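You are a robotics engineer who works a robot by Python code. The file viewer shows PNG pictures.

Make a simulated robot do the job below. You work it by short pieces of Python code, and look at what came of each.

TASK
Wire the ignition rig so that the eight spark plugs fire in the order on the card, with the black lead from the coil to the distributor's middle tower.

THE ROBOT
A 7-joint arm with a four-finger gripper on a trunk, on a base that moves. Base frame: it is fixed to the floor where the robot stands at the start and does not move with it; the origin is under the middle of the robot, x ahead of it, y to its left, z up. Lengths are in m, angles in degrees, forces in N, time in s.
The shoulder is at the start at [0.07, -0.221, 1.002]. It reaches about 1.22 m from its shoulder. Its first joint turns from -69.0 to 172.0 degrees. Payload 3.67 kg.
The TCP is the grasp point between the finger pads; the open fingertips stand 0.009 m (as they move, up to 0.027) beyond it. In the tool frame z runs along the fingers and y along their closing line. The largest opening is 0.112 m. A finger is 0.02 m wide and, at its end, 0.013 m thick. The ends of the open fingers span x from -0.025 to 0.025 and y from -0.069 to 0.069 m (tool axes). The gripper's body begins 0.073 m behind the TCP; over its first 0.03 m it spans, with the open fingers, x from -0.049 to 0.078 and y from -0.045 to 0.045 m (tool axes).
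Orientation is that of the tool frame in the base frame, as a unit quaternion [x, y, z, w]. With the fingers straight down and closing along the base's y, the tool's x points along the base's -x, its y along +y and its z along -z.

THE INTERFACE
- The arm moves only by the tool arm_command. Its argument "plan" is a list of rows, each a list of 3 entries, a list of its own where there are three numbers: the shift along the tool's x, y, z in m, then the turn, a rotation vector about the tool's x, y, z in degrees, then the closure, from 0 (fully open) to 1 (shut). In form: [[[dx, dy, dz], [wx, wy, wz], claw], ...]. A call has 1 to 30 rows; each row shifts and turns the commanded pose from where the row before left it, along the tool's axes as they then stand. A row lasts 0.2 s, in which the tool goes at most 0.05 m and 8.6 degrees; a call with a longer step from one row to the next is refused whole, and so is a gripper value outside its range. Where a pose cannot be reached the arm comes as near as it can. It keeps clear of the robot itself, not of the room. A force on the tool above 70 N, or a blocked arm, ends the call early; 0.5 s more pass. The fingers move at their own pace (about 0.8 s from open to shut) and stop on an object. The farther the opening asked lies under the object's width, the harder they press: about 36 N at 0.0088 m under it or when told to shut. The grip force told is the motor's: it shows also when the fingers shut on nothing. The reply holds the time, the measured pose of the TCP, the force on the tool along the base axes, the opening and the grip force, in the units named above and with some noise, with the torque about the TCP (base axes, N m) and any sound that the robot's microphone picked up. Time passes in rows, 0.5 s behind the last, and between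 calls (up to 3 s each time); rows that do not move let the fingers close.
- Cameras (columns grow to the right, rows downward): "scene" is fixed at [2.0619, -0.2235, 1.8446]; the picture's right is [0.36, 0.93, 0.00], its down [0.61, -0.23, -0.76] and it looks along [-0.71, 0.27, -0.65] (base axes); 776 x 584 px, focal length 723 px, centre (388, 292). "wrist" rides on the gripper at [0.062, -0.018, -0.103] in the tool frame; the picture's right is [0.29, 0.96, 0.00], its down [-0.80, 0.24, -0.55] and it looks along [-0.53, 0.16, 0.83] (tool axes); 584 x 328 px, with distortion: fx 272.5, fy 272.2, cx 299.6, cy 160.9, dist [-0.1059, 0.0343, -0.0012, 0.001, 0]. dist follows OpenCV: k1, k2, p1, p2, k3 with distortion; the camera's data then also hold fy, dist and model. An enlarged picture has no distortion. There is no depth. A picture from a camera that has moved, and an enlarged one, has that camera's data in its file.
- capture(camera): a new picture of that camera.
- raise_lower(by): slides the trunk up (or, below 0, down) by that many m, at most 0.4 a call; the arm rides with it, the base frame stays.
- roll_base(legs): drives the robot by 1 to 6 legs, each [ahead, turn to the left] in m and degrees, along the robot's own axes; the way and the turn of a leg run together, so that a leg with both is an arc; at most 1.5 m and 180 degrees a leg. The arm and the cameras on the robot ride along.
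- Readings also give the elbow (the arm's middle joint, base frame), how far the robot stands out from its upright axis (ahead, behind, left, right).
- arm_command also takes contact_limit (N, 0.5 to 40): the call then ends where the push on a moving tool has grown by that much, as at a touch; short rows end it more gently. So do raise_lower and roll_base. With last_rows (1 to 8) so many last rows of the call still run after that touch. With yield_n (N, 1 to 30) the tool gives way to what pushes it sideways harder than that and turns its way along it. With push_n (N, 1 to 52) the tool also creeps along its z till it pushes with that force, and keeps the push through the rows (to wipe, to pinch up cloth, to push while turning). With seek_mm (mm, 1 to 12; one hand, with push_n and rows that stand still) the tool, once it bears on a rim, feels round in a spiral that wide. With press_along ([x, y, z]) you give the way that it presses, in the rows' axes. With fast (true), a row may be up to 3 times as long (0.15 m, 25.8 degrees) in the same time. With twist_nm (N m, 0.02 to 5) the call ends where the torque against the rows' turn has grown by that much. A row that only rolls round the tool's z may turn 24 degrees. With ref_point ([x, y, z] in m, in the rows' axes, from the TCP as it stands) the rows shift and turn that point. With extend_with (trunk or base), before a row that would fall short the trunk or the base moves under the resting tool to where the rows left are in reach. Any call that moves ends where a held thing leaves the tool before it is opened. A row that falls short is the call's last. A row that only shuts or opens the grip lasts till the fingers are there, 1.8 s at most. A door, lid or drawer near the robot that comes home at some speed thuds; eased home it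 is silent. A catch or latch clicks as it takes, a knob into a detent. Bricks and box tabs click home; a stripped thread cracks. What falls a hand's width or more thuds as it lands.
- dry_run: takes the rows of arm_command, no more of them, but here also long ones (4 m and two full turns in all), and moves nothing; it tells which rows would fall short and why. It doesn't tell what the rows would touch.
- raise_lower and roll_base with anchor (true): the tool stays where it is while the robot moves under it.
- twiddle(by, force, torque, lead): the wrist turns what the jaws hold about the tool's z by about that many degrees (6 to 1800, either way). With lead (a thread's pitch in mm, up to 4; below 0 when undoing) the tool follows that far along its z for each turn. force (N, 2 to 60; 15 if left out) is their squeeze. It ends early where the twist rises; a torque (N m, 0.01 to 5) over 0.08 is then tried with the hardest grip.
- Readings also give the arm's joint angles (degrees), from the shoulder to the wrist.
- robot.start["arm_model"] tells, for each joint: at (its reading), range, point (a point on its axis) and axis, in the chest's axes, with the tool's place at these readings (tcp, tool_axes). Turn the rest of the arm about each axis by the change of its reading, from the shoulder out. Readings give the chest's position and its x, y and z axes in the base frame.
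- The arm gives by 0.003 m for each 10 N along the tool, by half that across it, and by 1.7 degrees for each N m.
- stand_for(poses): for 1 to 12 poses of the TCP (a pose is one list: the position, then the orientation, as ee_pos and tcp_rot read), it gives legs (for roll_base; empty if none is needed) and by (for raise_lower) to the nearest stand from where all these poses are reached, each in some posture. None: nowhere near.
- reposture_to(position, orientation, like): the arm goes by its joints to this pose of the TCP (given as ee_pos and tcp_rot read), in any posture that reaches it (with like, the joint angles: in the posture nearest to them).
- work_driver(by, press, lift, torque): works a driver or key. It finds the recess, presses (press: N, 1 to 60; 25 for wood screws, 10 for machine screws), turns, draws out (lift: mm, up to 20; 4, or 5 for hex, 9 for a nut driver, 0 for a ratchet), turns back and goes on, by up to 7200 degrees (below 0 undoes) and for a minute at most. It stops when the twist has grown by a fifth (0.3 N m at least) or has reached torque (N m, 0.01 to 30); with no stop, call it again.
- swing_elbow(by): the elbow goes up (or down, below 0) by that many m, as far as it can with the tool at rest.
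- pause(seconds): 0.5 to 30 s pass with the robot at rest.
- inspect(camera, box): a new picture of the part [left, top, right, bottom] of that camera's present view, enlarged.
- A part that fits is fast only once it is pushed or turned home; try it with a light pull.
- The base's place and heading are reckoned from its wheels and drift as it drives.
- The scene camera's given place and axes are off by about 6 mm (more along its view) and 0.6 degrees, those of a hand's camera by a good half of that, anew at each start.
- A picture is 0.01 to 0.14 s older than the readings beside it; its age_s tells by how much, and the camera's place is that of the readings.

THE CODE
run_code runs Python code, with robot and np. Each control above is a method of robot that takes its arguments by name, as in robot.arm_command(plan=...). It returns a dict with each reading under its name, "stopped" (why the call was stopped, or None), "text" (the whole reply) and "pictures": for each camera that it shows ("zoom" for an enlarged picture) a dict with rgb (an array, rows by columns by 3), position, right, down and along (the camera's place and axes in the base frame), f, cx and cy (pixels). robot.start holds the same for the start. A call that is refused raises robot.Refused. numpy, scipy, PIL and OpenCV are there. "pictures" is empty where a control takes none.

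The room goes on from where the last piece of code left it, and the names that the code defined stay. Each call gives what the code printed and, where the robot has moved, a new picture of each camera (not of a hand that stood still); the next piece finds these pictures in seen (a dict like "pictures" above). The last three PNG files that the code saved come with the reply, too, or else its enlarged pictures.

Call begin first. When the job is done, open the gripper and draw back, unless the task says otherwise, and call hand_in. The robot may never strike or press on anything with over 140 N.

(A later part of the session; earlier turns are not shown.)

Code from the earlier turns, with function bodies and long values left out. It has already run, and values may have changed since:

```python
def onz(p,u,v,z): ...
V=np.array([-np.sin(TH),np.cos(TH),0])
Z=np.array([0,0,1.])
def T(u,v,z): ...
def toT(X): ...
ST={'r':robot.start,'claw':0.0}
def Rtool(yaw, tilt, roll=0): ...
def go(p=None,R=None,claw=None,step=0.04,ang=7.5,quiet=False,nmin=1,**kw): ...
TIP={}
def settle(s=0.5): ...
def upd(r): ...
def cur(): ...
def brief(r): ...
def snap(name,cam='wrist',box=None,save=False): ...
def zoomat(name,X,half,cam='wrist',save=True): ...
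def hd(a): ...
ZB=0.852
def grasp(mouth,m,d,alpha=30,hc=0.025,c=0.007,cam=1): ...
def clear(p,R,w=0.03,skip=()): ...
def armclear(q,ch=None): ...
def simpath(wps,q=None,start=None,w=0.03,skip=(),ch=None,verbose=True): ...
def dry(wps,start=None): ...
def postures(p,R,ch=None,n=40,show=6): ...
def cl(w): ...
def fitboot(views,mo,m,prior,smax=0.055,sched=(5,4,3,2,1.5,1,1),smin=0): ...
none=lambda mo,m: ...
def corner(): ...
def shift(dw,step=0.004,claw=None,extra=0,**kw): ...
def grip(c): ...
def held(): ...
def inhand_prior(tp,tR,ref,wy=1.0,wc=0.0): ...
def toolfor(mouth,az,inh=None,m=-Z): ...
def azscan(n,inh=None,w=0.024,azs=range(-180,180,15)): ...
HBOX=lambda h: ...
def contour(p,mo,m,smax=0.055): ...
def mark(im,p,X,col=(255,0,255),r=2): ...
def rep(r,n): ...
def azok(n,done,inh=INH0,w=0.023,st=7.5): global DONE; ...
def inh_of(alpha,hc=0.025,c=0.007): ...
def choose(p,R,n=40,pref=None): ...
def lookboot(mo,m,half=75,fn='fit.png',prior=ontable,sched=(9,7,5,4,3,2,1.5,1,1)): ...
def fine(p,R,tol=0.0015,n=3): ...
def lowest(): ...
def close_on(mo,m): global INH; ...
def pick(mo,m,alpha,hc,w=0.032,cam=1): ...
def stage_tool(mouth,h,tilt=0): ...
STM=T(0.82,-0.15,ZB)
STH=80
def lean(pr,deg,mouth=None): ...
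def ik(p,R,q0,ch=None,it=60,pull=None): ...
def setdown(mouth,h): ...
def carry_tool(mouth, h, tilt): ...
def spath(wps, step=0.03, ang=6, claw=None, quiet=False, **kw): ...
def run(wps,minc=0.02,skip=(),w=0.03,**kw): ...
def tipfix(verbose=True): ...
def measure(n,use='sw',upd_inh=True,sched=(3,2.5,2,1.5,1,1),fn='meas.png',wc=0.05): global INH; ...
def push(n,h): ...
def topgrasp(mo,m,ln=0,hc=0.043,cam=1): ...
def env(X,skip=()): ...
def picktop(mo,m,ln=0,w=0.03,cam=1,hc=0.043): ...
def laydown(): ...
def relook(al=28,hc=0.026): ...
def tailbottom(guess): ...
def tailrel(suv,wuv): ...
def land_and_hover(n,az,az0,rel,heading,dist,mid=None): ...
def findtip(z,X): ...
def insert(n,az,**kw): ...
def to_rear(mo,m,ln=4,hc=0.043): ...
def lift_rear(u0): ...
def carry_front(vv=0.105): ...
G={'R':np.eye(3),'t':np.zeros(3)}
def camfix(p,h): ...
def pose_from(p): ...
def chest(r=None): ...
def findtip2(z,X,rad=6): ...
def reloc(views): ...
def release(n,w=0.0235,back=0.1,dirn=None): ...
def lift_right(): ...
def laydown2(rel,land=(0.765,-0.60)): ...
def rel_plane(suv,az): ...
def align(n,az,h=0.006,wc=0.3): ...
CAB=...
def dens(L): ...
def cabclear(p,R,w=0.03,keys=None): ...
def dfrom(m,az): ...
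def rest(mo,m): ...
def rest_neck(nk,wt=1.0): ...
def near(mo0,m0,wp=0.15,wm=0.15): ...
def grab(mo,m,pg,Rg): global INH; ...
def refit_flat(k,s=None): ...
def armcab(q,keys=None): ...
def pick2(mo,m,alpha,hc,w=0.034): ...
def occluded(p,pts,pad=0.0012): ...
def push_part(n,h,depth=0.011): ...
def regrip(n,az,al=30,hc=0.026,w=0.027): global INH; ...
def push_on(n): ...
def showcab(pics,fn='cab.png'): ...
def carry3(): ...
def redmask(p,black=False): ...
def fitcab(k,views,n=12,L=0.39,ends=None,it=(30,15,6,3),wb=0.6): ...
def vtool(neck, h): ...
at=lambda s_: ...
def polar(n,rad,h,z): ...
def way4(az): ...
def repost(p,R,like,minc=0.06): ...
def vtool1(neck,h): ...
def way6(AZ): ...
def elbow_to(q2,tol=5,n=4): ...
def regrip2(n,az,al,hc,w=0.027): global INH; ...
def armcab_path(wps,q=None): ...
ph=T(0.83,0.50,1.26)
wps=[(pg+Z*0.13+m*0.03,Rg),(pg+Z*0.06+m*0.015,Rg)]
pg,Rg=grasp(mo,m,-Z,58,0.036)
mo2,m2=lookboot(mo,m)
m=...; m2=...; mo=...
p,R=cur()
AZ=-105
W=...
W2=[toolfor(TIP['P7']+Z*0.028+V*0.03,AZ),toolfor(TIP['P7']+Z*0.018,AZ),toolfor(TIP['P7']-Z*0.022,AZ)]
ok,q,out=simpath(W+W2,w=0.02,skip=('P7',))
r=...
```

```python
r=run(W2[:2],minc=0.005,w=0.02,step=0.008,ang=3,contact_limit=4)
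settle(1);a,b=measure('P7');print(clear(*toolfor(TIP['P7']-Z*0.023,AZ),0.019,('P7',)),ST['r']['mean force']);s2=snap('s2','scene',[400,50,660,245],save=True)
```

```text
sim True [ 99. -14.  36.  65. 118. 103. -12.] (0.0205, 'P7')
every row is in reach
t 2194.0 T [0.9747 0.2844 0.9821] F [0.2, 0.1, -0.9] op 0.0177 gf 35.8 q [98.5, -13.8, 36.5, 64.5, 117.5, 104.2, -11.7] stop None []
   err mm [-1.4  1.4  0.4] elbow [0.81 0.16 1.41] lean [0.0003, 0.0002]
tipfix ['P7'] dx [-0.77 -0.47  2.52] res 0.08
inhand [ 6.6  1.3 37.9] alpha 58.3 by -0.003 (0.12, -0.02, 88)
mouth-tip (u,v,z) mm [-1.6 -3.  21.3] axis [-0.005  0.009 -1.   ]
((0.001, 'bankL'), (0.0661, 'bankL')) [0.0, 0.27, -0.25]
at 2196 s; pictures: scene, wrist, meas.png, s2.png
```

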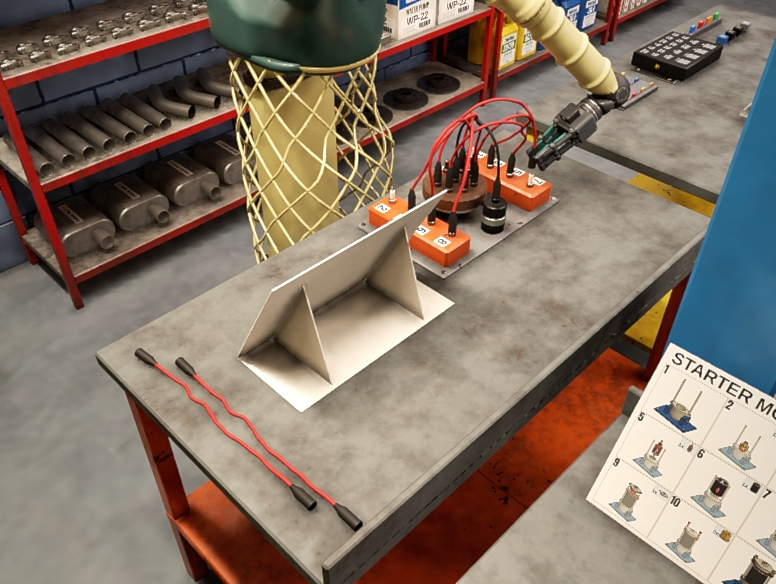

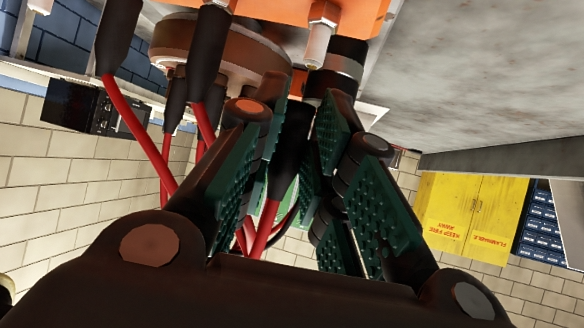

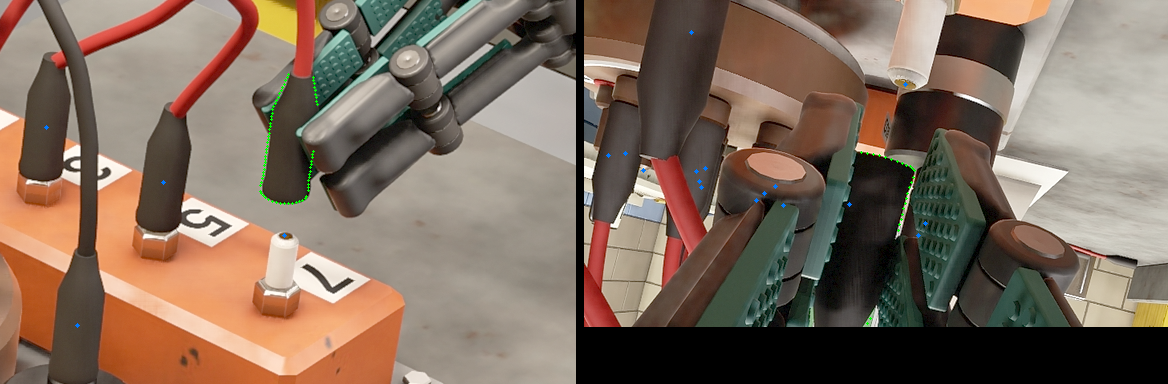

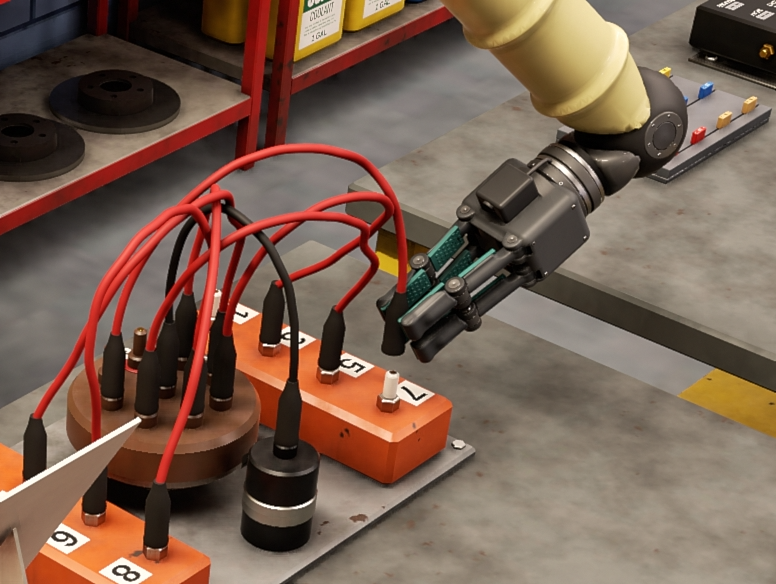

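```python
h=align('P7',AZ)
ok=h is not None and push_part('P7',h,depth=0.013);print(ok)
s=zoomat('s',TIP['P7']+Z*0.01,50,'scene')
if ok and TIP['P7'][2]-held()[0][2]>0.010:
    print(cabclear(*grasp(held()[0],-Z,hd(AZ),50,0.033,c=0.008),0.027))
```

```text
tipfix ['P7'] dx [-0.29 -0.29  2.04] res 0.08
inhand [ 6.7  1.4 37.4] alpha 57.3 by 0.019 (0.12, -0.01, 89)
mouth-tip (u,v,z) mm [ 0.9 -1.4  5.6] axis [ 0.017 -0.021 -1.   ]
tipfix ['P7'] dx [-0.36 -0.24  1.58] res 0.07
inhand [ 6.6  1.3 37.9] alpha 57.5 by 0.015 (0.13, -0.03, 90)
mouth-tip (u,v,z) mm [-0.1  0.4  6. ] axis [ 0.016 -0.018 -1.   ]
mouth-tip [ 0.2  0.1 -5.3] F [ 0.8 -0.5 -0.2] op 0.0177 []
mouth-tip [ 1.3 -0.5 -7.5] F [-1.1 -0.8  0.7] op 0.0177 []
mouth-tip [  0.8  -0.8 -11.4] F [-1.2 -0.4  3.2] op 0.0177 []
mouth-tip [  1.   -0.8 -13.1] F [-1.2 -0.2  3.1] op 0.0177 []
mouth-tip [  1.5  -0.4 -12.4] F [-0.3 -0.2 -2.5] op 0.0177 []
True
{'T4': 0.069, 'T5': 0.169, 'C': 0.133, 'T3': 0.126, 'T6': 0.03, 'T2': 0.149}
at 2208 s; pictures: scene, wrist, meas.png, s.png
```

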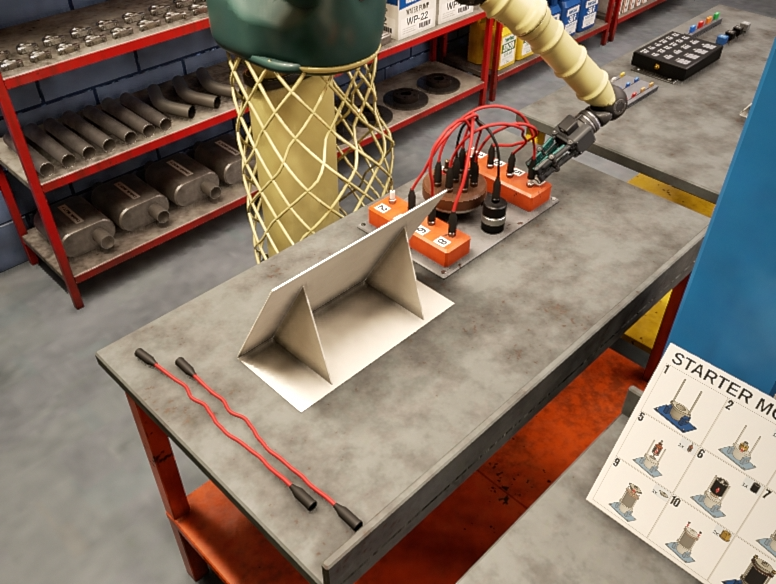

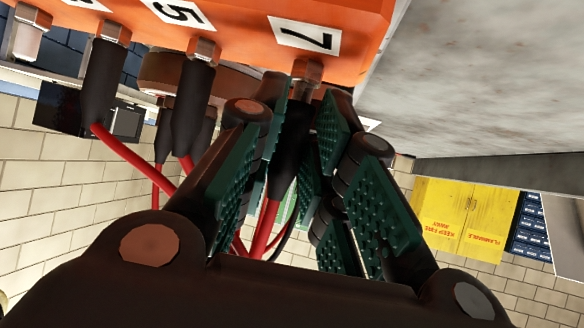

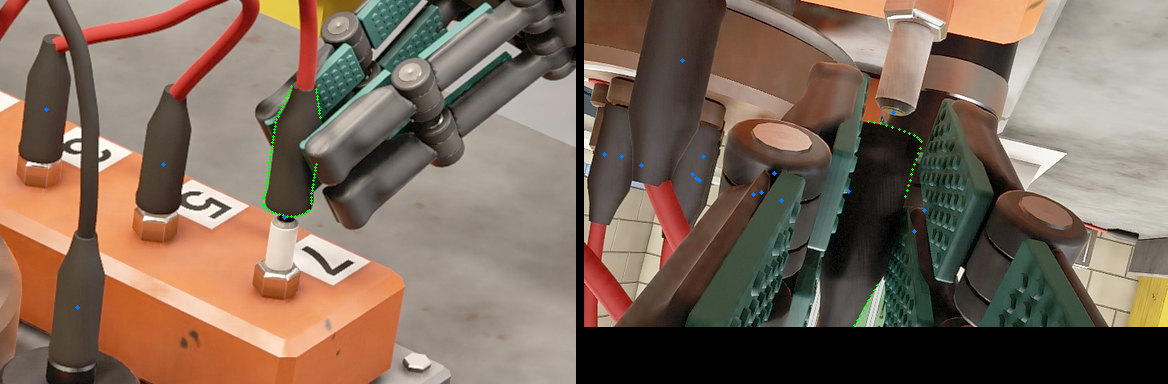

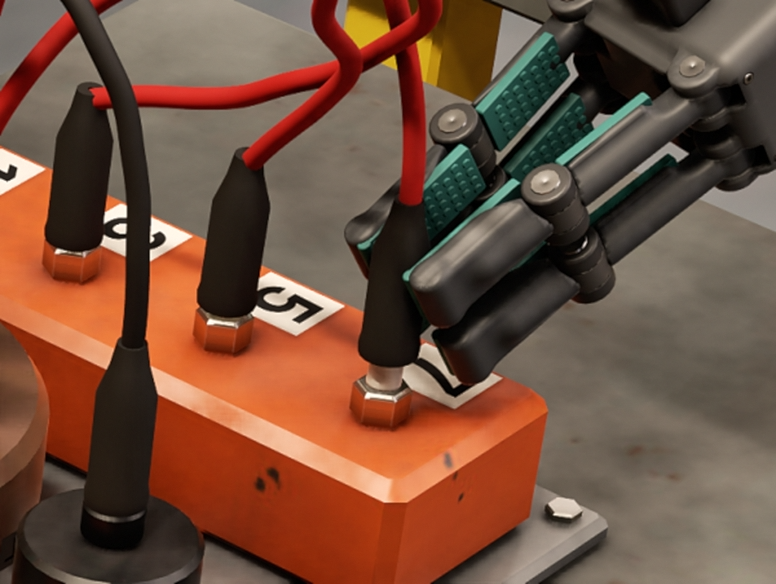

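```python
ok=regrip2('P7',AZ,50,0.034)
if ok:
    ok=push_on('P7')
    if ok: ok=release('P7',w=0.03,back=0.09)
print(ok);settle(1);s=zoomat('s',TIP['P5']+Z*0.01,50,'scene');s2=snap('s2','scene',[400,50,660,245],save=True)
```

```text
t 2212.1 T [0.9761 0.2809 0.9553] F [-0.6, 0.4, 0.0] op 0.0265 gf 0.0 q [98.5, -11.5, 37.6, 67.3, 116.8, 96.1, -10.3] stop None []
   err mm [-0.2 -1.1  1.4] elbow [0.82 0.14 1.41] lean [0.0002, 0.0001]
[-0.7195  0.3563 -0.298 ]
grip 0.0181 [-1.12, -0.39, 0.98]
mouth-tip [  0.1   0.9 -12.2] F [ 2.8 -0.5  3.9] op 0.0181 []
mouth-tip [  0.6   0.1 -13.8] F [ 0.1 -0.3  3.7] op 0.0181 []
mouth-tip [  0.    0.7 -15.4] F [-1.5 -0.8  5.7] op 0.0181 []
mouth-tip [  0.    0.2 -16.3] F [-1.4 -1.6 11. ] op 0.0181 []
mouth-tip [  0.7  -0.3 -16.5] F [-1.9 -2.1 15.2] op 0.0181 []
mouth-tip [  0.6  -0.5 -17.2] F [-0.5 -0.5 15.4] op 0.0181 []
mouth-tip [  1.2   1.1 -18.4] F [ 0.8 -1.9 19.4] op 0.0181 []
mouth-tip [ -0.    0.7 -21.4] F [-2.4 -2.1 16.5] op 0.0181 ['heard: snap']
pull test mouth-tip [  1.   -0.7 -21.4] F [ 0.5  0.4 -5.5] op 0.0181 []
mouth-tip [  0.8  -0.8 -19.9] F [-1.7  0.6 -0.2] op 0.0181 []
mouth-tip [ 7.  23.9  1.8] F [0.1 0.  0.1] op 0.0303 []
True
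at 2243 s; pictures: scene, wrist, s.png, s2.png
```

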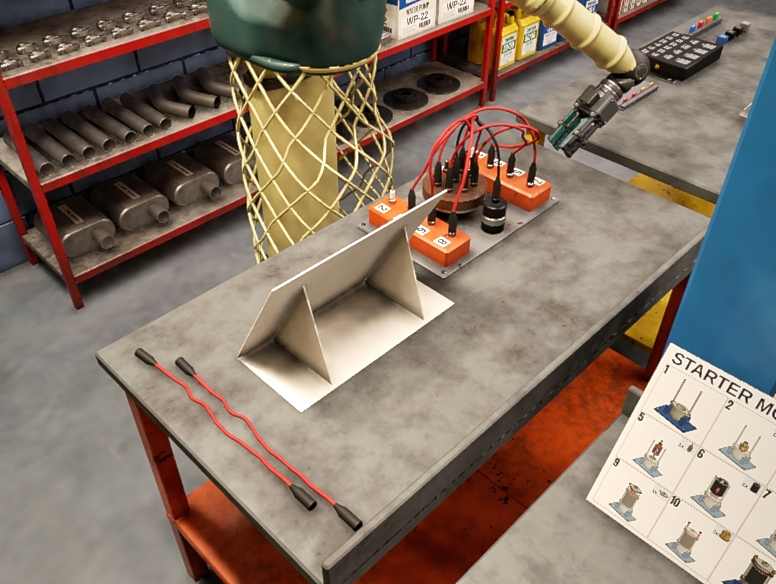

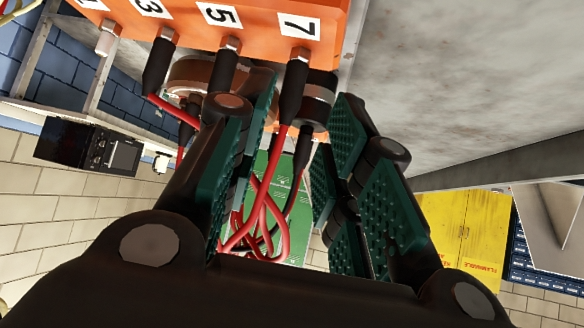

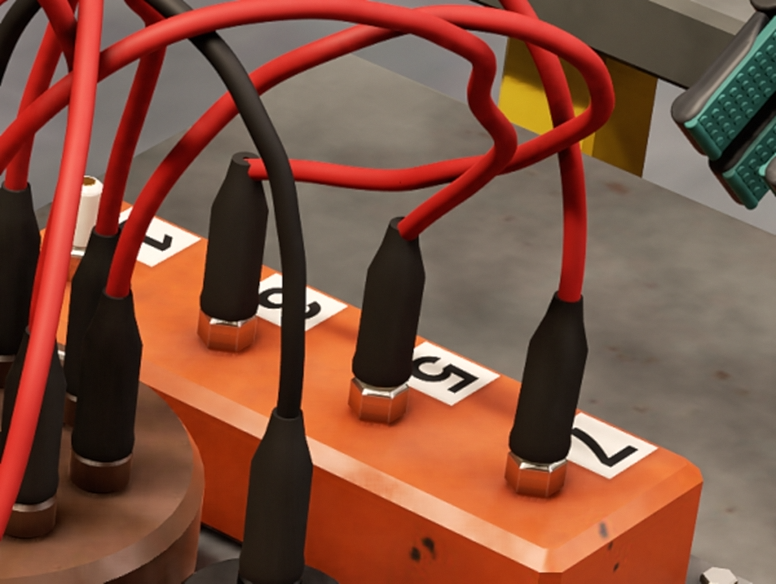

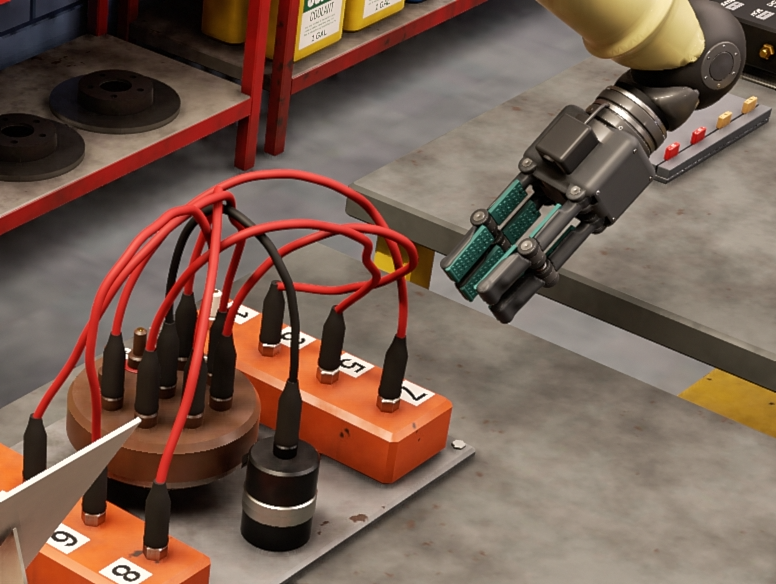

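```python
p,R=cur()
CAB['T7']=[(0.832,0.072,0.996),(0.833,0.095,1.05),(0.845,0.15,1.10),(0.88,0.21,1.115),(0.925,0.25,1.085),(0.955,0.262,1.03),(0.969,0.26,0.968)]
CAB['T4']=[(0.894,0.133,0.996),(0.91,0.16,1.05),(0.94,0.21,1.07),(0.96,0.27,1.05),(0.925,0.295,1.01),(0.845,0.26,0.968)]
r=run([(p+V*0.03+Z*0.08,R),(T(0.94,0.40,1.27),Rtool(-90,25))],step=0.02,w=0.03,contact_limit=5)
r=run([(T(0.85,0.40,1.24),Rtool(-85,10))],step=0.02,w=0.1,claw=cl(0.1));settle(1.5)
wA=snap('wA','wrist',[170,0,450,210])
r=run([(T(0.76,0.25,1.24),Rtool(-30,10))],step=0.025,w=0.1);settle(1.5)
wB=snap('wB','wrist',[150,0,450,220]);sv=snap('sv','scene',[390,70,590,220])
fitcab('T7',[sv,wA,wB]);fitcab('T4',[sv,wA,wB]);fitcab('T2',[sv,wA,wB]);showcab([wA,wB,sv])
```

```text
sim True [123.  -3.  60.  82. 122.  92. -18.] (0.1005, 'P7')
every row is in reach
t 2254.5 T [0.9403 0.4    1.2713] F [0.5, -0.9, 0.8] op 0.0303 gf 0.1 q [122.8, -3.5, 60.0, 82.0, 121.8, 92.5, -18.6] stop None []
   err mm [0.3 0.1 1.3] elbow [0.76 0.08 1.63] lean [0.0003, 0.0]
sim True [124.   5.  65. 101. 120.  76. -11.] (0.2703, 'P3')
every row is in reach
t 2257.1 T [0.8514 0.3996 1.2381] F [0.5, 0.0, -0.2] op 0.1 gf 0.1 q [123.9, 5.1, 64.6, 101.2, 119.6, 75.3, -11.2] stop None []
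   err mm [ 1.4  0.2 -1.9] elbow [ 0.76 -0.    1.64] lean [0.0, -0.0001]
sim True [126.  25.  67. 129. 105.  73. -53.] (0.2335, 'T2')
every row is in reach
t 2262.2 T [0.7589 0.2508 1.2411] F [-0.4, -0.4, 0.2] op 0.1 gf 0.0 q [125.9, 25.4, 67.8, 128.9, 105.1, 72.6, -53.3] stop None []
   err mm [-1.3  0.3  1.1] elbow [ 0.72 -0.18  1.63] lean [0.0002, 0.0]
T7 [(0.832, 0.072, 0.996), (0.836, 0.08, 1.028), (0.843, 0.093, 1.058), (0.853, 0.11, 1.085), (0.868, 0.133, 1.105), (0.886, 0.159, 1.115), (0.908, 0.184, 1.117), (0.929, 0.208, 1.107), (0.942, 0.229, 1.087), (0.954, 0.246, 1.061), (0.964, 0.257, 1.032), (0.969, 0.263, 1.0), (0.969, 0.26, 0.968)] len 0.396
T4 [(0.894, 0.133, 0.996), (0.904, 0.135, 1.029), (0.919, 0.142, 1.059), (0.936, 0.16, 1.081), (0.946, 0.191, 1.084), (0.948, 0.222, 1.075), (0.956, 0.246, 1.06), (0.972, 0.25, 1.036), (0.953, 0.254, 1.016), (0.929, 0.256, 1.0), (0.904, 0.261, 0.985), (0.876, 0.264, 0.975), (0.845, 0.26, 0.968)] len 0.374
T2 [(0.833, 0.158, 0.996), (0.838, 0.159, 1.027), (0.847, 0.156, 1.058), (0.861, 0.147, 1.085), (0.876, 0.13, 1.109), (0.898, 0.109, 1.122), (0.914, 0.084, 1.113), (0.93, 0.061, 1.098), (0.947, 0.04, 1.081), (0.956, 0.018, 1.058), (0.962, 0.001, 1.031), (0.966, -0.015, 1.002), (0.968, -0.03, 0.972)] len 0.388
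at 2264 s; pictures: scene, wrist, cab.png
```

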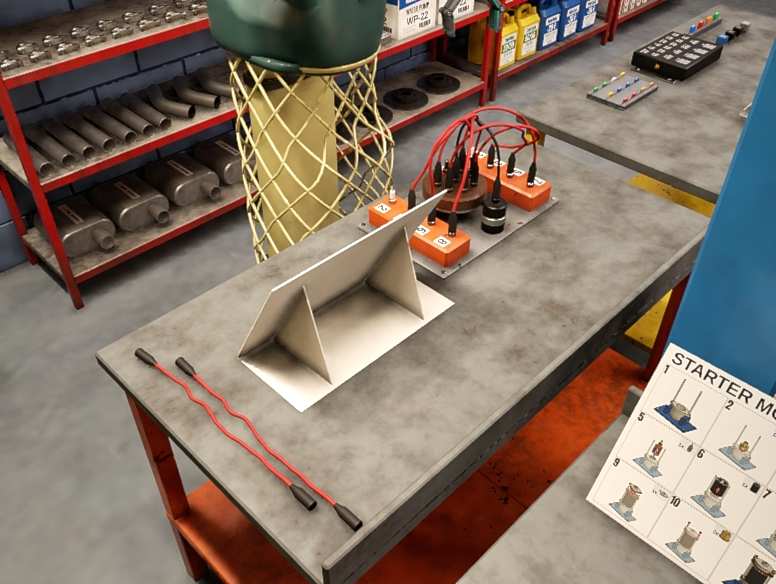

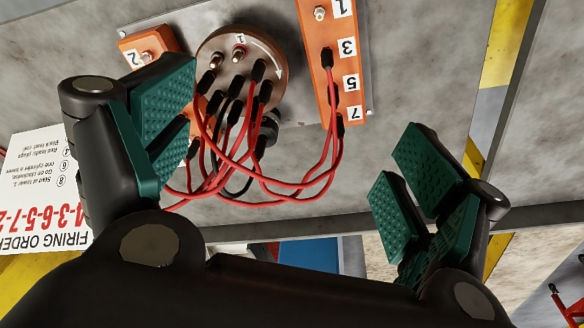

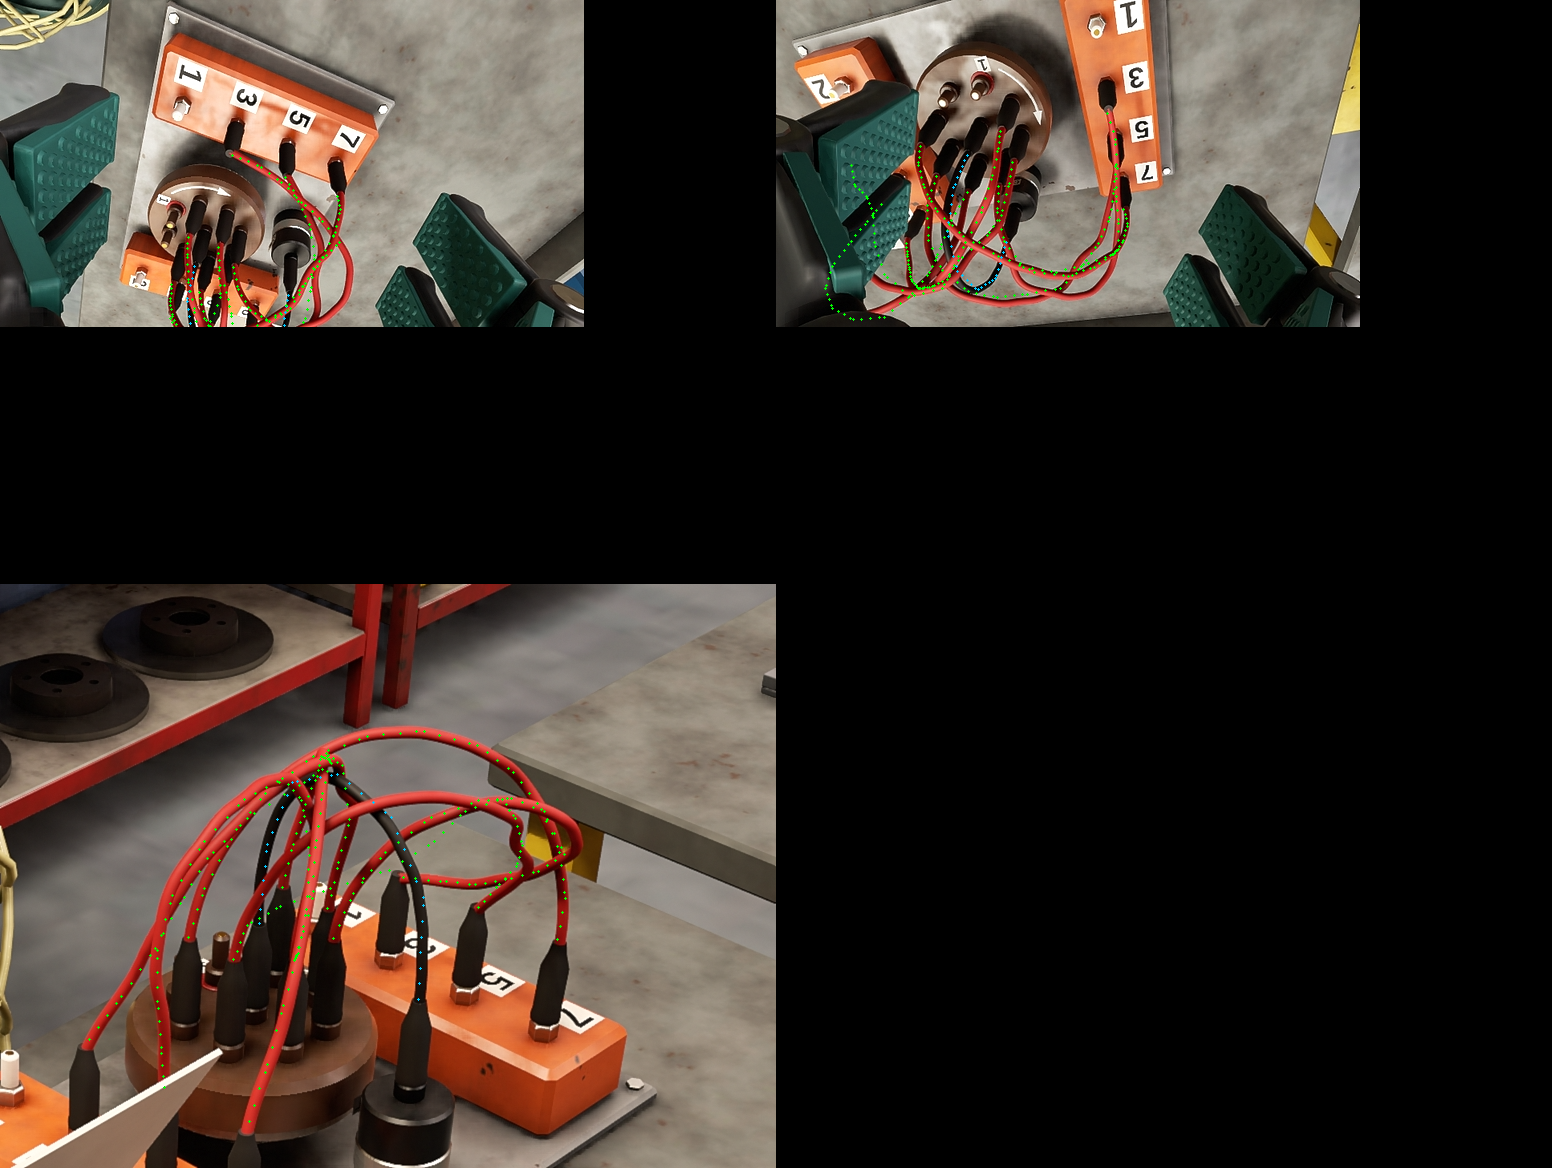

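```python
print(STM,STH,G)
grip(cl(0.04))
r=run([(T(0.85,0.25,1.36),Rtool(-20,20)),(T(1.0,0.25,1.38),Rtool(20,45))],step=0.03,w=0.04);elbow_to(8)
ph,Rh=T(0.92,0.05,1.36),Rtool(30,15)
L=postures(ph,Rh,n=30,show=6)
```

```text
[0.8091 0.2007 0.852 ] 80 {'R': array([[ 1.    , -0.0003,  0.    ],
       [ 0.0003,  1.    ,  0.    ],
       [ 0.    ,  0.    ,  1.    ]]), 't': array([0.0006, 0.0008, 0.    ])}
sim True [ 126.   34.   69.  115.   74.   58. -108.] (0.2538, 'T2')
every row is in reach
t 2269.0 T [1.0017 0.2521 1.3838] F [0.5, 0.2, -0.8] op 0.0395 gf 0.0 q [126.3, 34.0, 68.8, 115.4, 73.9, 57.3, -108.3] stop None []
   err mm [0.7 2.7 3.8] elbow [ 0.69 -0.25  1.62] lean [0.0001, 0.0]
q [156.6, 8.7, 29.2, 115.4, 89.8, 17.1, -99.1] elbow [ 0.55 -0.05  1.82]
    [131.  52.  66. 116. -72. -75.  31.] m28 elbow [ 0.6  -0.38  1.57] (0.4164, 'card')
    [ 115.   54.   86.  116.  102.   85. -146.] m26 elbow [ 0.63 -0.39  1.5 ] (0.3857, 'card')
    [148.  43.  43. 116. -61. -61.  25.] m22 elbow [ 0.56 -0.33  1.68] (0.4401, 'card')
    [101.  53. 103. 116. -83. -94.  36.] m21 elbow [ 0.66 -0.39  1.43] (0.3644, 'card')
    [ 153.   38.   35.  116.  125.   55. -159.] m13 elbow [ 0.54 -0.3   1.72] (0.4412, 'card')
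    [162.  22.  17. 116. -32. -42.   2.] m8 elbow [ 0.5  -0.18  1.81] (0.4412, 'card')
at 2274 s; pictures: scene, wrist
```

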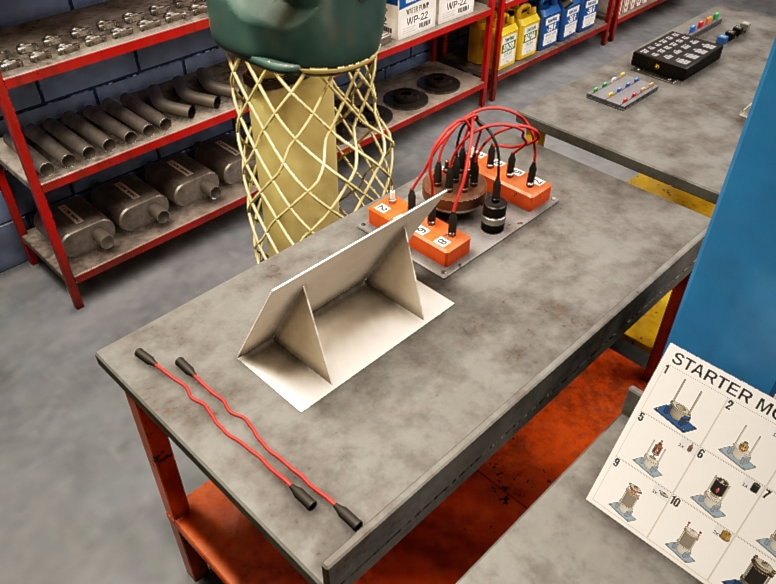

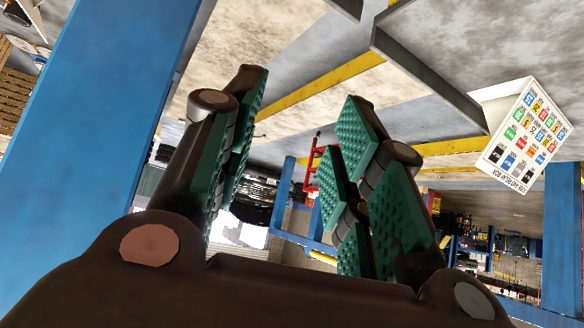

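```python
r=repost(ph,Rh,[148,43,43,116,-61,-61,25])
if r: r=run([(T(0.80,-0.22,1.32),Rtool(10,0))],step=0.03,w=0.04)
if r:
    print([l for l in r['text'].split('\n') if l.startswith(('robot x','stands'))])
    r=upd(robot.roll_base(legs=[[0,-24]],anchor=True));brief(r);print([l for l in r['text'].split('\n') if l.startswith(('robot x','stands','stopped'))],toT(r['elbow']))
```

```text
target True [148.  43.  43. 116. -61. -61.  25.]
(0.186, [0.91, 0.08, 1.36]) [[1.0, 0.25, 1.38], [0.98, 0.3, 1.42], [0.94, 0.3, 1.43], [0.89, 0.26, 1.41], [0.88, 0.17, 1.38], [0.92, 0.05, 1.36]]
t 2278.8 T [0.9224 0.0511 1.3595] F [-0.4, -0.3, -0.3] op 0.0395 gf 0.1 q [149.8, 41.5, 39.9, 115.8, -58.8, -58.5, 23.1] stop None []
elbow [ 0.55 -0.32  1.7 ] [0.1306 0.2997 1.3591]
sim True [170.  71.  21. 121. -68. -89.  27.] (0.2192, 'card')
every row is in reach
t 2283.1 T [ 0.7993 -0.2208  1.3244] F [-0.2, 0.2, -0.3] op 0.0395 gf 0.0 q [156.5, 77.4, 39.8, 120.8, -72.4, -97.2, 29.9] stop None []
   err mm [-0.2 -1.   4.4] elbow [ 0.41 -0.5   1.47] lean [0.0005, -0.0005]
['robot x, y, heading: [0.1314, 0.2997, 25.7]', 'stands out: [0.601, 0.28, 0.3, 0.815]']
t 2287.5 T [ 0.7948 -0.2259  1.3227] F [-0.3, -0.5, 0.1] op 0.0395 gf 0.0 q [135.5, 42.1, 52.2, 109.2, -60.7, -77.4, 20.1] stop None []
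['robot x, y, heading: [0.1295, 0.3005, 1.5]', 'stands out: [0.743, 0.28, 0.3, 0.646]'] [ 0.3677 -0.4301  1.634 ]
at 2288 s; pictures: scene, wrist
```

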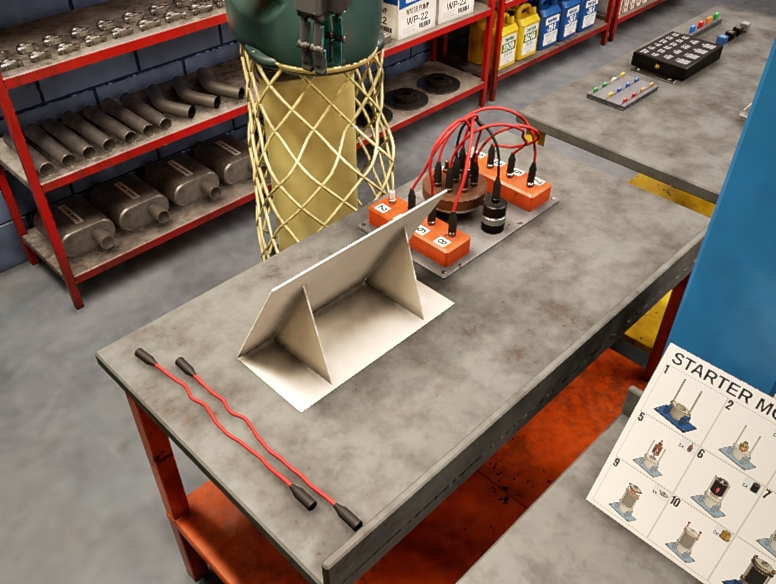

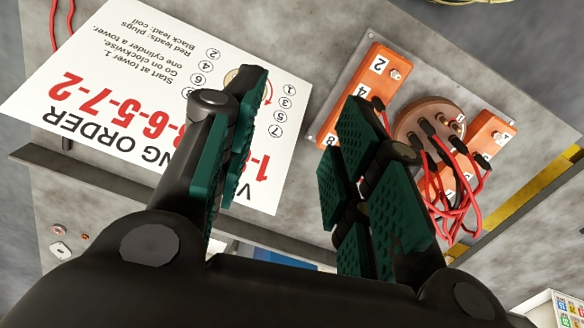

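```python
views=[(T(0.74,0.03,1.12),Rtool(10,5)),(T(0.74,0.19,1.12),Rtool(-5,5))]
print(armcab_path([(T(0.74,-0.1,1.25),Rtool(10,0))]+views))
r=run([(T(0.74,-0.1,1.25),Rtool(10,0))],step=0.03,w=0.04)
reloc(views)
mo=T(0.825,-0.653,ZB);m=hd(178)
pg,Rg=topgrasp(mo,m,0,0.032,1)
wps=[(T(0.74,-0.1,1.22),Rtool(0,0)),(T(0.76,-0.5,1.2),Rg),(pg+Z*0.25,Rg),(pg+Z*0.08,Rg)]
ok,q,out=simpath(wps+[(pg,Rg)],w=0.04)
```

```text
[(0.19, 'T5'), (0.094, 'T7'), (0.083, 'T7')]
sim True [134.  37.  53. 123. -64. -67.  37.] (0.2647, 'P4')
every row is in reach
t 2290.5 T [ 0.7388 -0.0994  1.2498] F [0.5, -1.1, 0.2] op 0.0395 gf 0.0 q [134.5, 36.4, 52.5, 123.5, -63.4, -66.7, 36.9] stop None []
   err mm [-1.3  0.  -0.2] elbow [ 0.41 -0.4   1.65] lean [0.0003, -0.0006]
sim True [126.  20.  51. 128. -80. -49.  62.] (0.1229, 'T7')
every row is in reach
['T1', 'T8', 'P2']
sim True [125.   2.  59. 123. -76. -49.  90.] (0.1153, 'T7')
every row is in reach
['T1', 'T8', 'P1', 'P2']
shift mm [ 0.0135 -0.6577  0.5568] yaw deg 0.13 res 0.2513499873236198 0.5385459286203875
 -> [ 0.74 -0.1   1.22] ok [132.  36.  52. 124. -67. -65.  49.] [(0.1255, 'T2'), (0.2146, 'T2'), (0.3186, 'T2')]
 -> [ 0.76 -0.5   1.2 ] ok [129.  57.  42.  95. -70. -75.   6.] [(0.2397, 'P4'), (0.2846, 'card'), (0.35, 'card')]
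 -> [ 0.832  -0.6532  1.118 ] ok [112.  48.  45.  64. -64. -72. -15.] [(0.1459, 'card'), (0.181, 'card'), (0.2464, 'card')]
 -> [ 0.832  -0.6532  0.948 ] ok [ 98.  46.  46.  59. -63. -61. -16.] [(0.0597, 'card'), (0.0948, 'card'), (0.1602, 'card')]
 -> [ 0.832  -0.6532  0.868 ] ok [ 90.  43.  47.  54. -61. -57. -19.] [(0.004, 'table'), (0.065, 'card'), (0.1196, 'card')]
at 2300 s; pictures: scene, wrist, 3371_zoom.png, 3372_zoom.png, 3373_zoom.png
```

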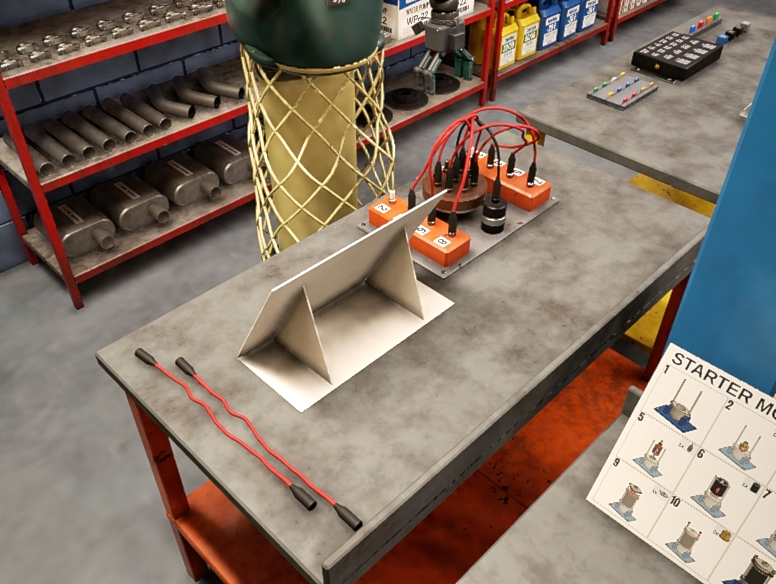

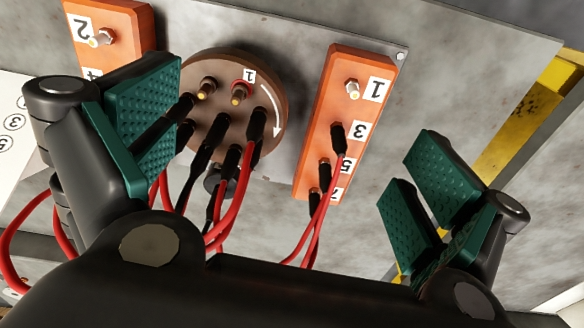

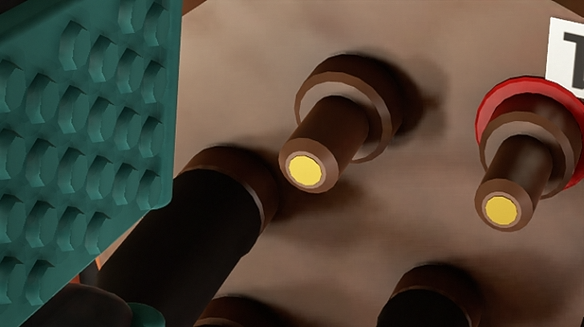

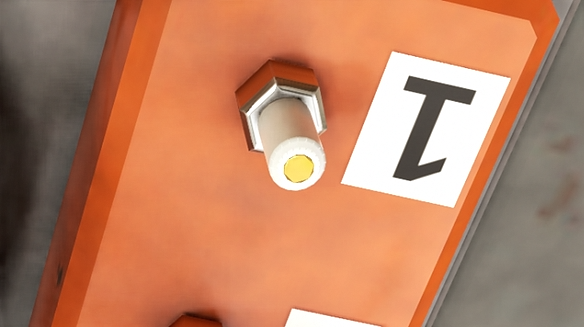

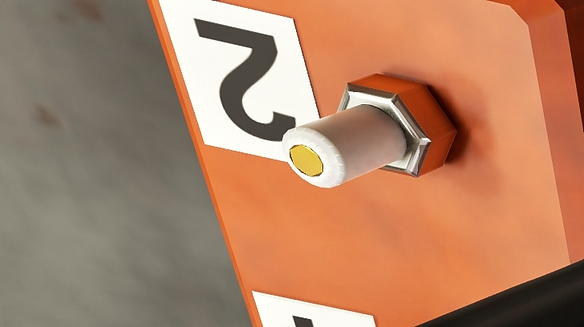

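```python
grip(cl(0.05));r=run(wps,step=0.03,w=0.05)
mo,m=lookboot(mo,m);w=snap('w','wrist',[150,0,450,200],save=True)
```

```text
sim True [ 98.  46.  46.  59. -63. -61. -16.] (0.0596, 'card')
every row is in reach
t 2310.9 T [ 0.8326 -0.6509  0.9466] F [0.9, -0.1, 0.1] op 0.0498 gf 0.1 q [98.2, 45.5, 45.0, 59.6, -62.3, -60.3, -16.2] stop None []
   err mm [-0.4  2.4 -1.4] elbow [ 0.44 -0.48  1.39] lean [0.0003, -0.0007]
boot [ 0.8273 -0.6517  0.8521] heading 178.9 mz -0.00 (0.09, -0.09, 84) moved mm [2.3172 1.2995 0.0536]
at 2312 s; pictures: scene, wrist, fit.png, w.png
```

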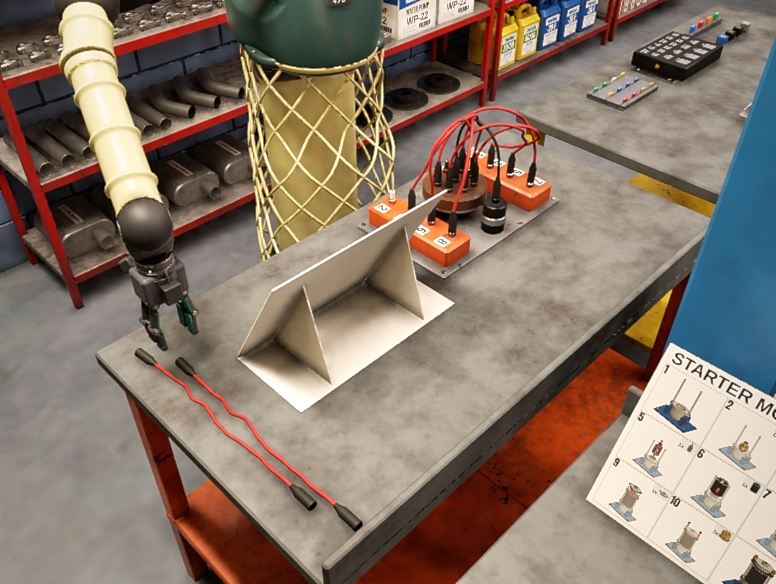

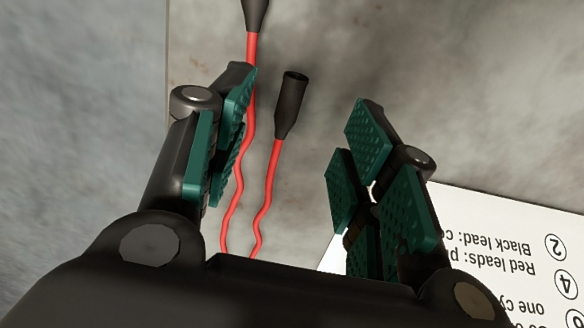

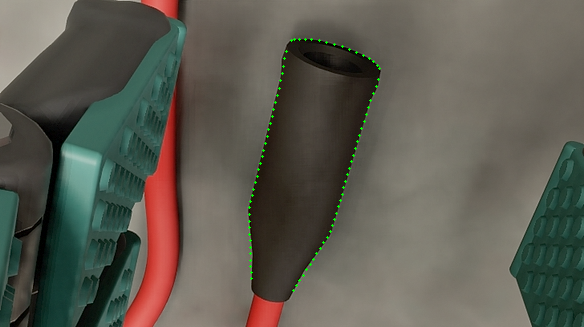

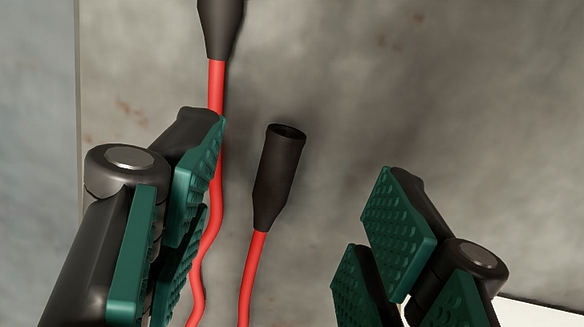

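```python
for uv in ((216,70),(216,100),(219,150),(219,190),(214,225),(201,255)): print(toT(onz(w,*uv,0.8465)).round(4))
print(toT(mo),toT(mo-m*0.035))
```

```text
[ 0.8105 -0.6894  0.8465]
[ 0.8233 -0.6874  0.8465]
[ 0.8467 -0.6822  0.8465]
[ 0.8681 -0.6787  0.8465]
[ 0.8896 -0.678   0.8465]
[ 0.9113 -0.6823  0.8465]
[ 0.8273 -0.6517  0.8521] [ 0.8623 -0.6524  0.8521]
at 2312 s; pictures: none, as the robot has not moved
```

```python
m[2]=0;m/=np.linalg.norm(m);mo[2]=ZB
pg,Rg=topgrasp(mo,m,0,0.031,1)
go(pg+Z*0.025+V*0.002,Rg,claw=cl(0.026),step=0.012,quiet=True);settle(0.8)
mo2,m2=lookboot(mo,m,half=90,sched=(4,3,2,1.5,1,1))
if np.linalg.norm(mo2-mo)<0.005: m2[2]=0;m=m2/np.linalg.norm(m2);mo=mo2;mo[2]=ZB
ok=picktop(mo+V*0.002,m,0,0.026,cam=1,hc=0.031);print(ok)
```

```text
boot [ 0.8282 -0.6526  0.8521] heading 179.2 mz -0.00 (0.08, -0.06, 80) moved mm [ 0.9218 -0.9113  0.0604]
pre err [ 1.3815 -0.8539 -0.8239]
touch z 0.8468 [0.01, -0.19, 0.02] off [ 0.6528 -1.6459 -0.0511]
grip 0.0181 36.2 [-0.22, 0.24, 1.11]
INH (array([0.0075, 0.    , 0.0177]), array([0.9999, 0.    , 0.0104]))
True
at 2323 s; pictures: scene, wrist, fit.png
```

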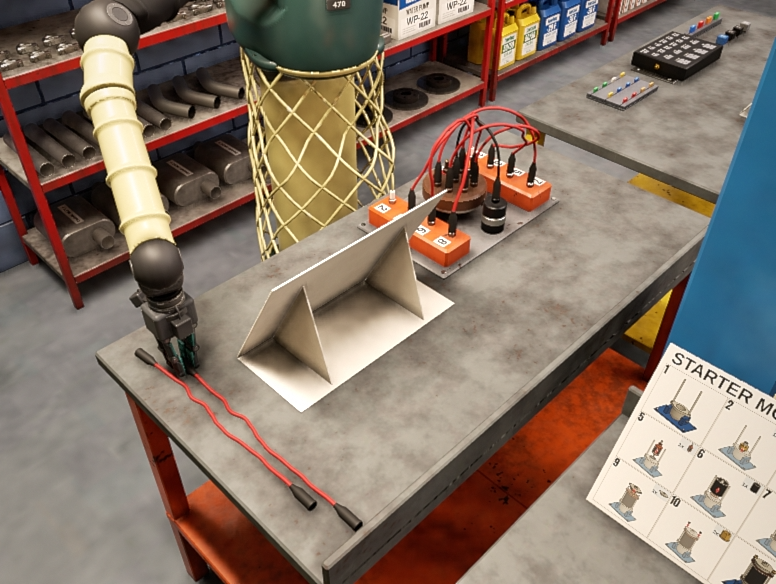

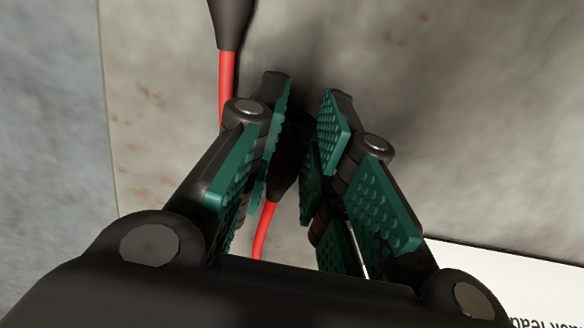

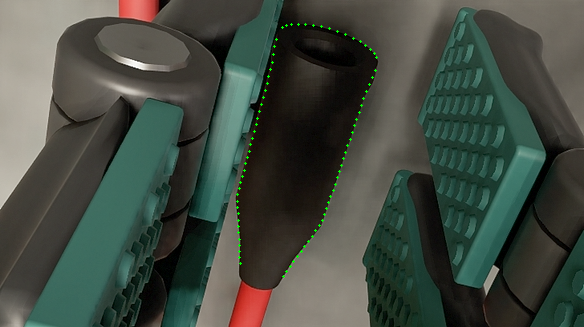

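```python
r=lift_right()
s2=snap('s2','scene',[60,0,460,420],save=True)
```

```text
sim True [137.  57.  43.  79. -64. -81. -12.] (0.0553, 'table')
every row is in reach
t: 2325.0
ee_pos: [1.0241, -0.2532, 0.942]
tcp_rot: [-0.202, 0.979, 0.002, -0.005]
ft_force: [-0.1, -0.3, -0.2]
wrist_torque: [0.02, 0.06, -0.04]
opening: 0.0
grip_force: 28.6
joint angles: [98.5, 45.0, 43.7, 59.5, -61.3, -60.4, -17.9]
elbow: [0.5968, -0.2622, 1.3914]
joints allow a turn about the tool's z of: [240.0, -150.0]
trunk travel left (down, up): [-0.808, 0.032]
robot x, y, heading: [0.1296, 0.3005, 1.5]
stands out: [0.938, 0.28, 0.3, 0.668]
chest position: [0.1315, 0.2979, 1.361]
chest axes: [[0.9997, 0.0243, -0.0023], [-0.0243, 0.9997, 0.0012], [0.0023, -0.0011, 1.0]]
stopped in row 8: the held thing left the tool; the commanded pose is now the measured one
at 2325 s; pictures: scene, wrist, s2.png
```

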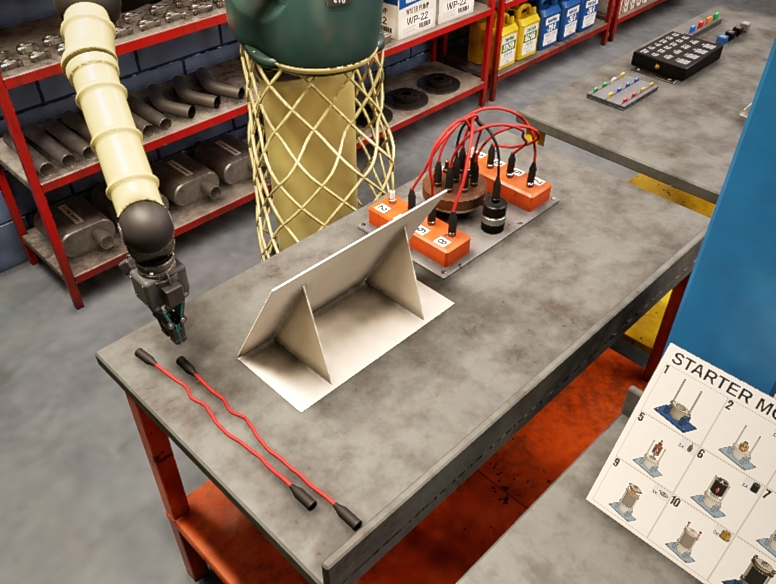

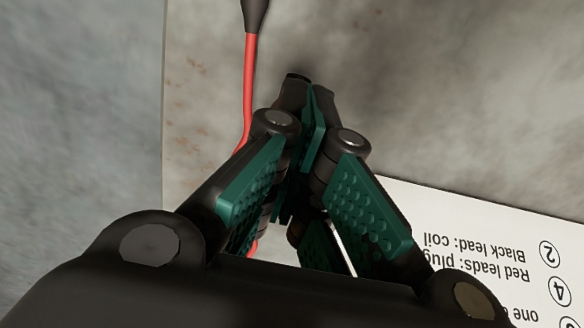

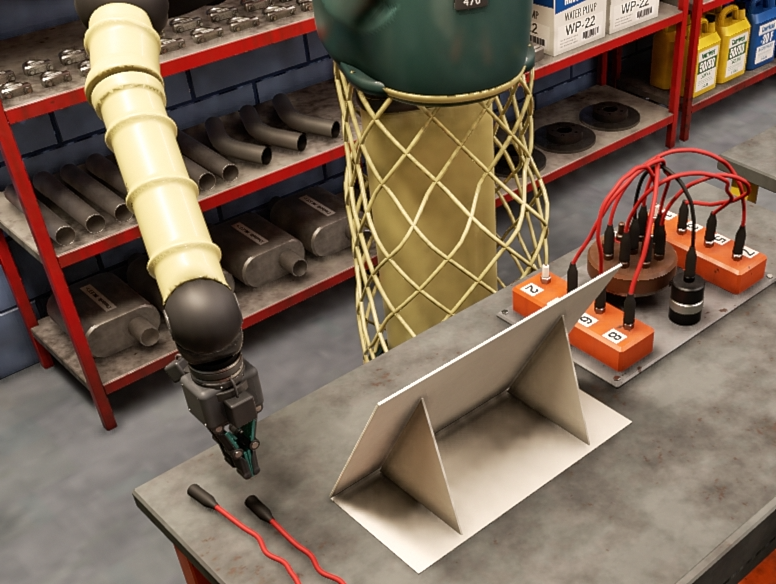

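```python
grip(cl(0.045));pg,Rg=topgrasp(mo,m,0,0.028,1);go(pg+Z*0.06,Rg,step=0.01,quiet=True)
mo,m=lookboot(mo,m);w=snap('w','wrist',[150,0,450,200],save=True)
```

```text
boot [ 0.8271 -0.6495  0.852 ] heading 178.7 mz -0.00 (0.09, -0.04, 80) moved mm [-1.1066  3.1082  0.0317]
at 2328 s; pictures: scene, wrist, fit.png, w.png
```

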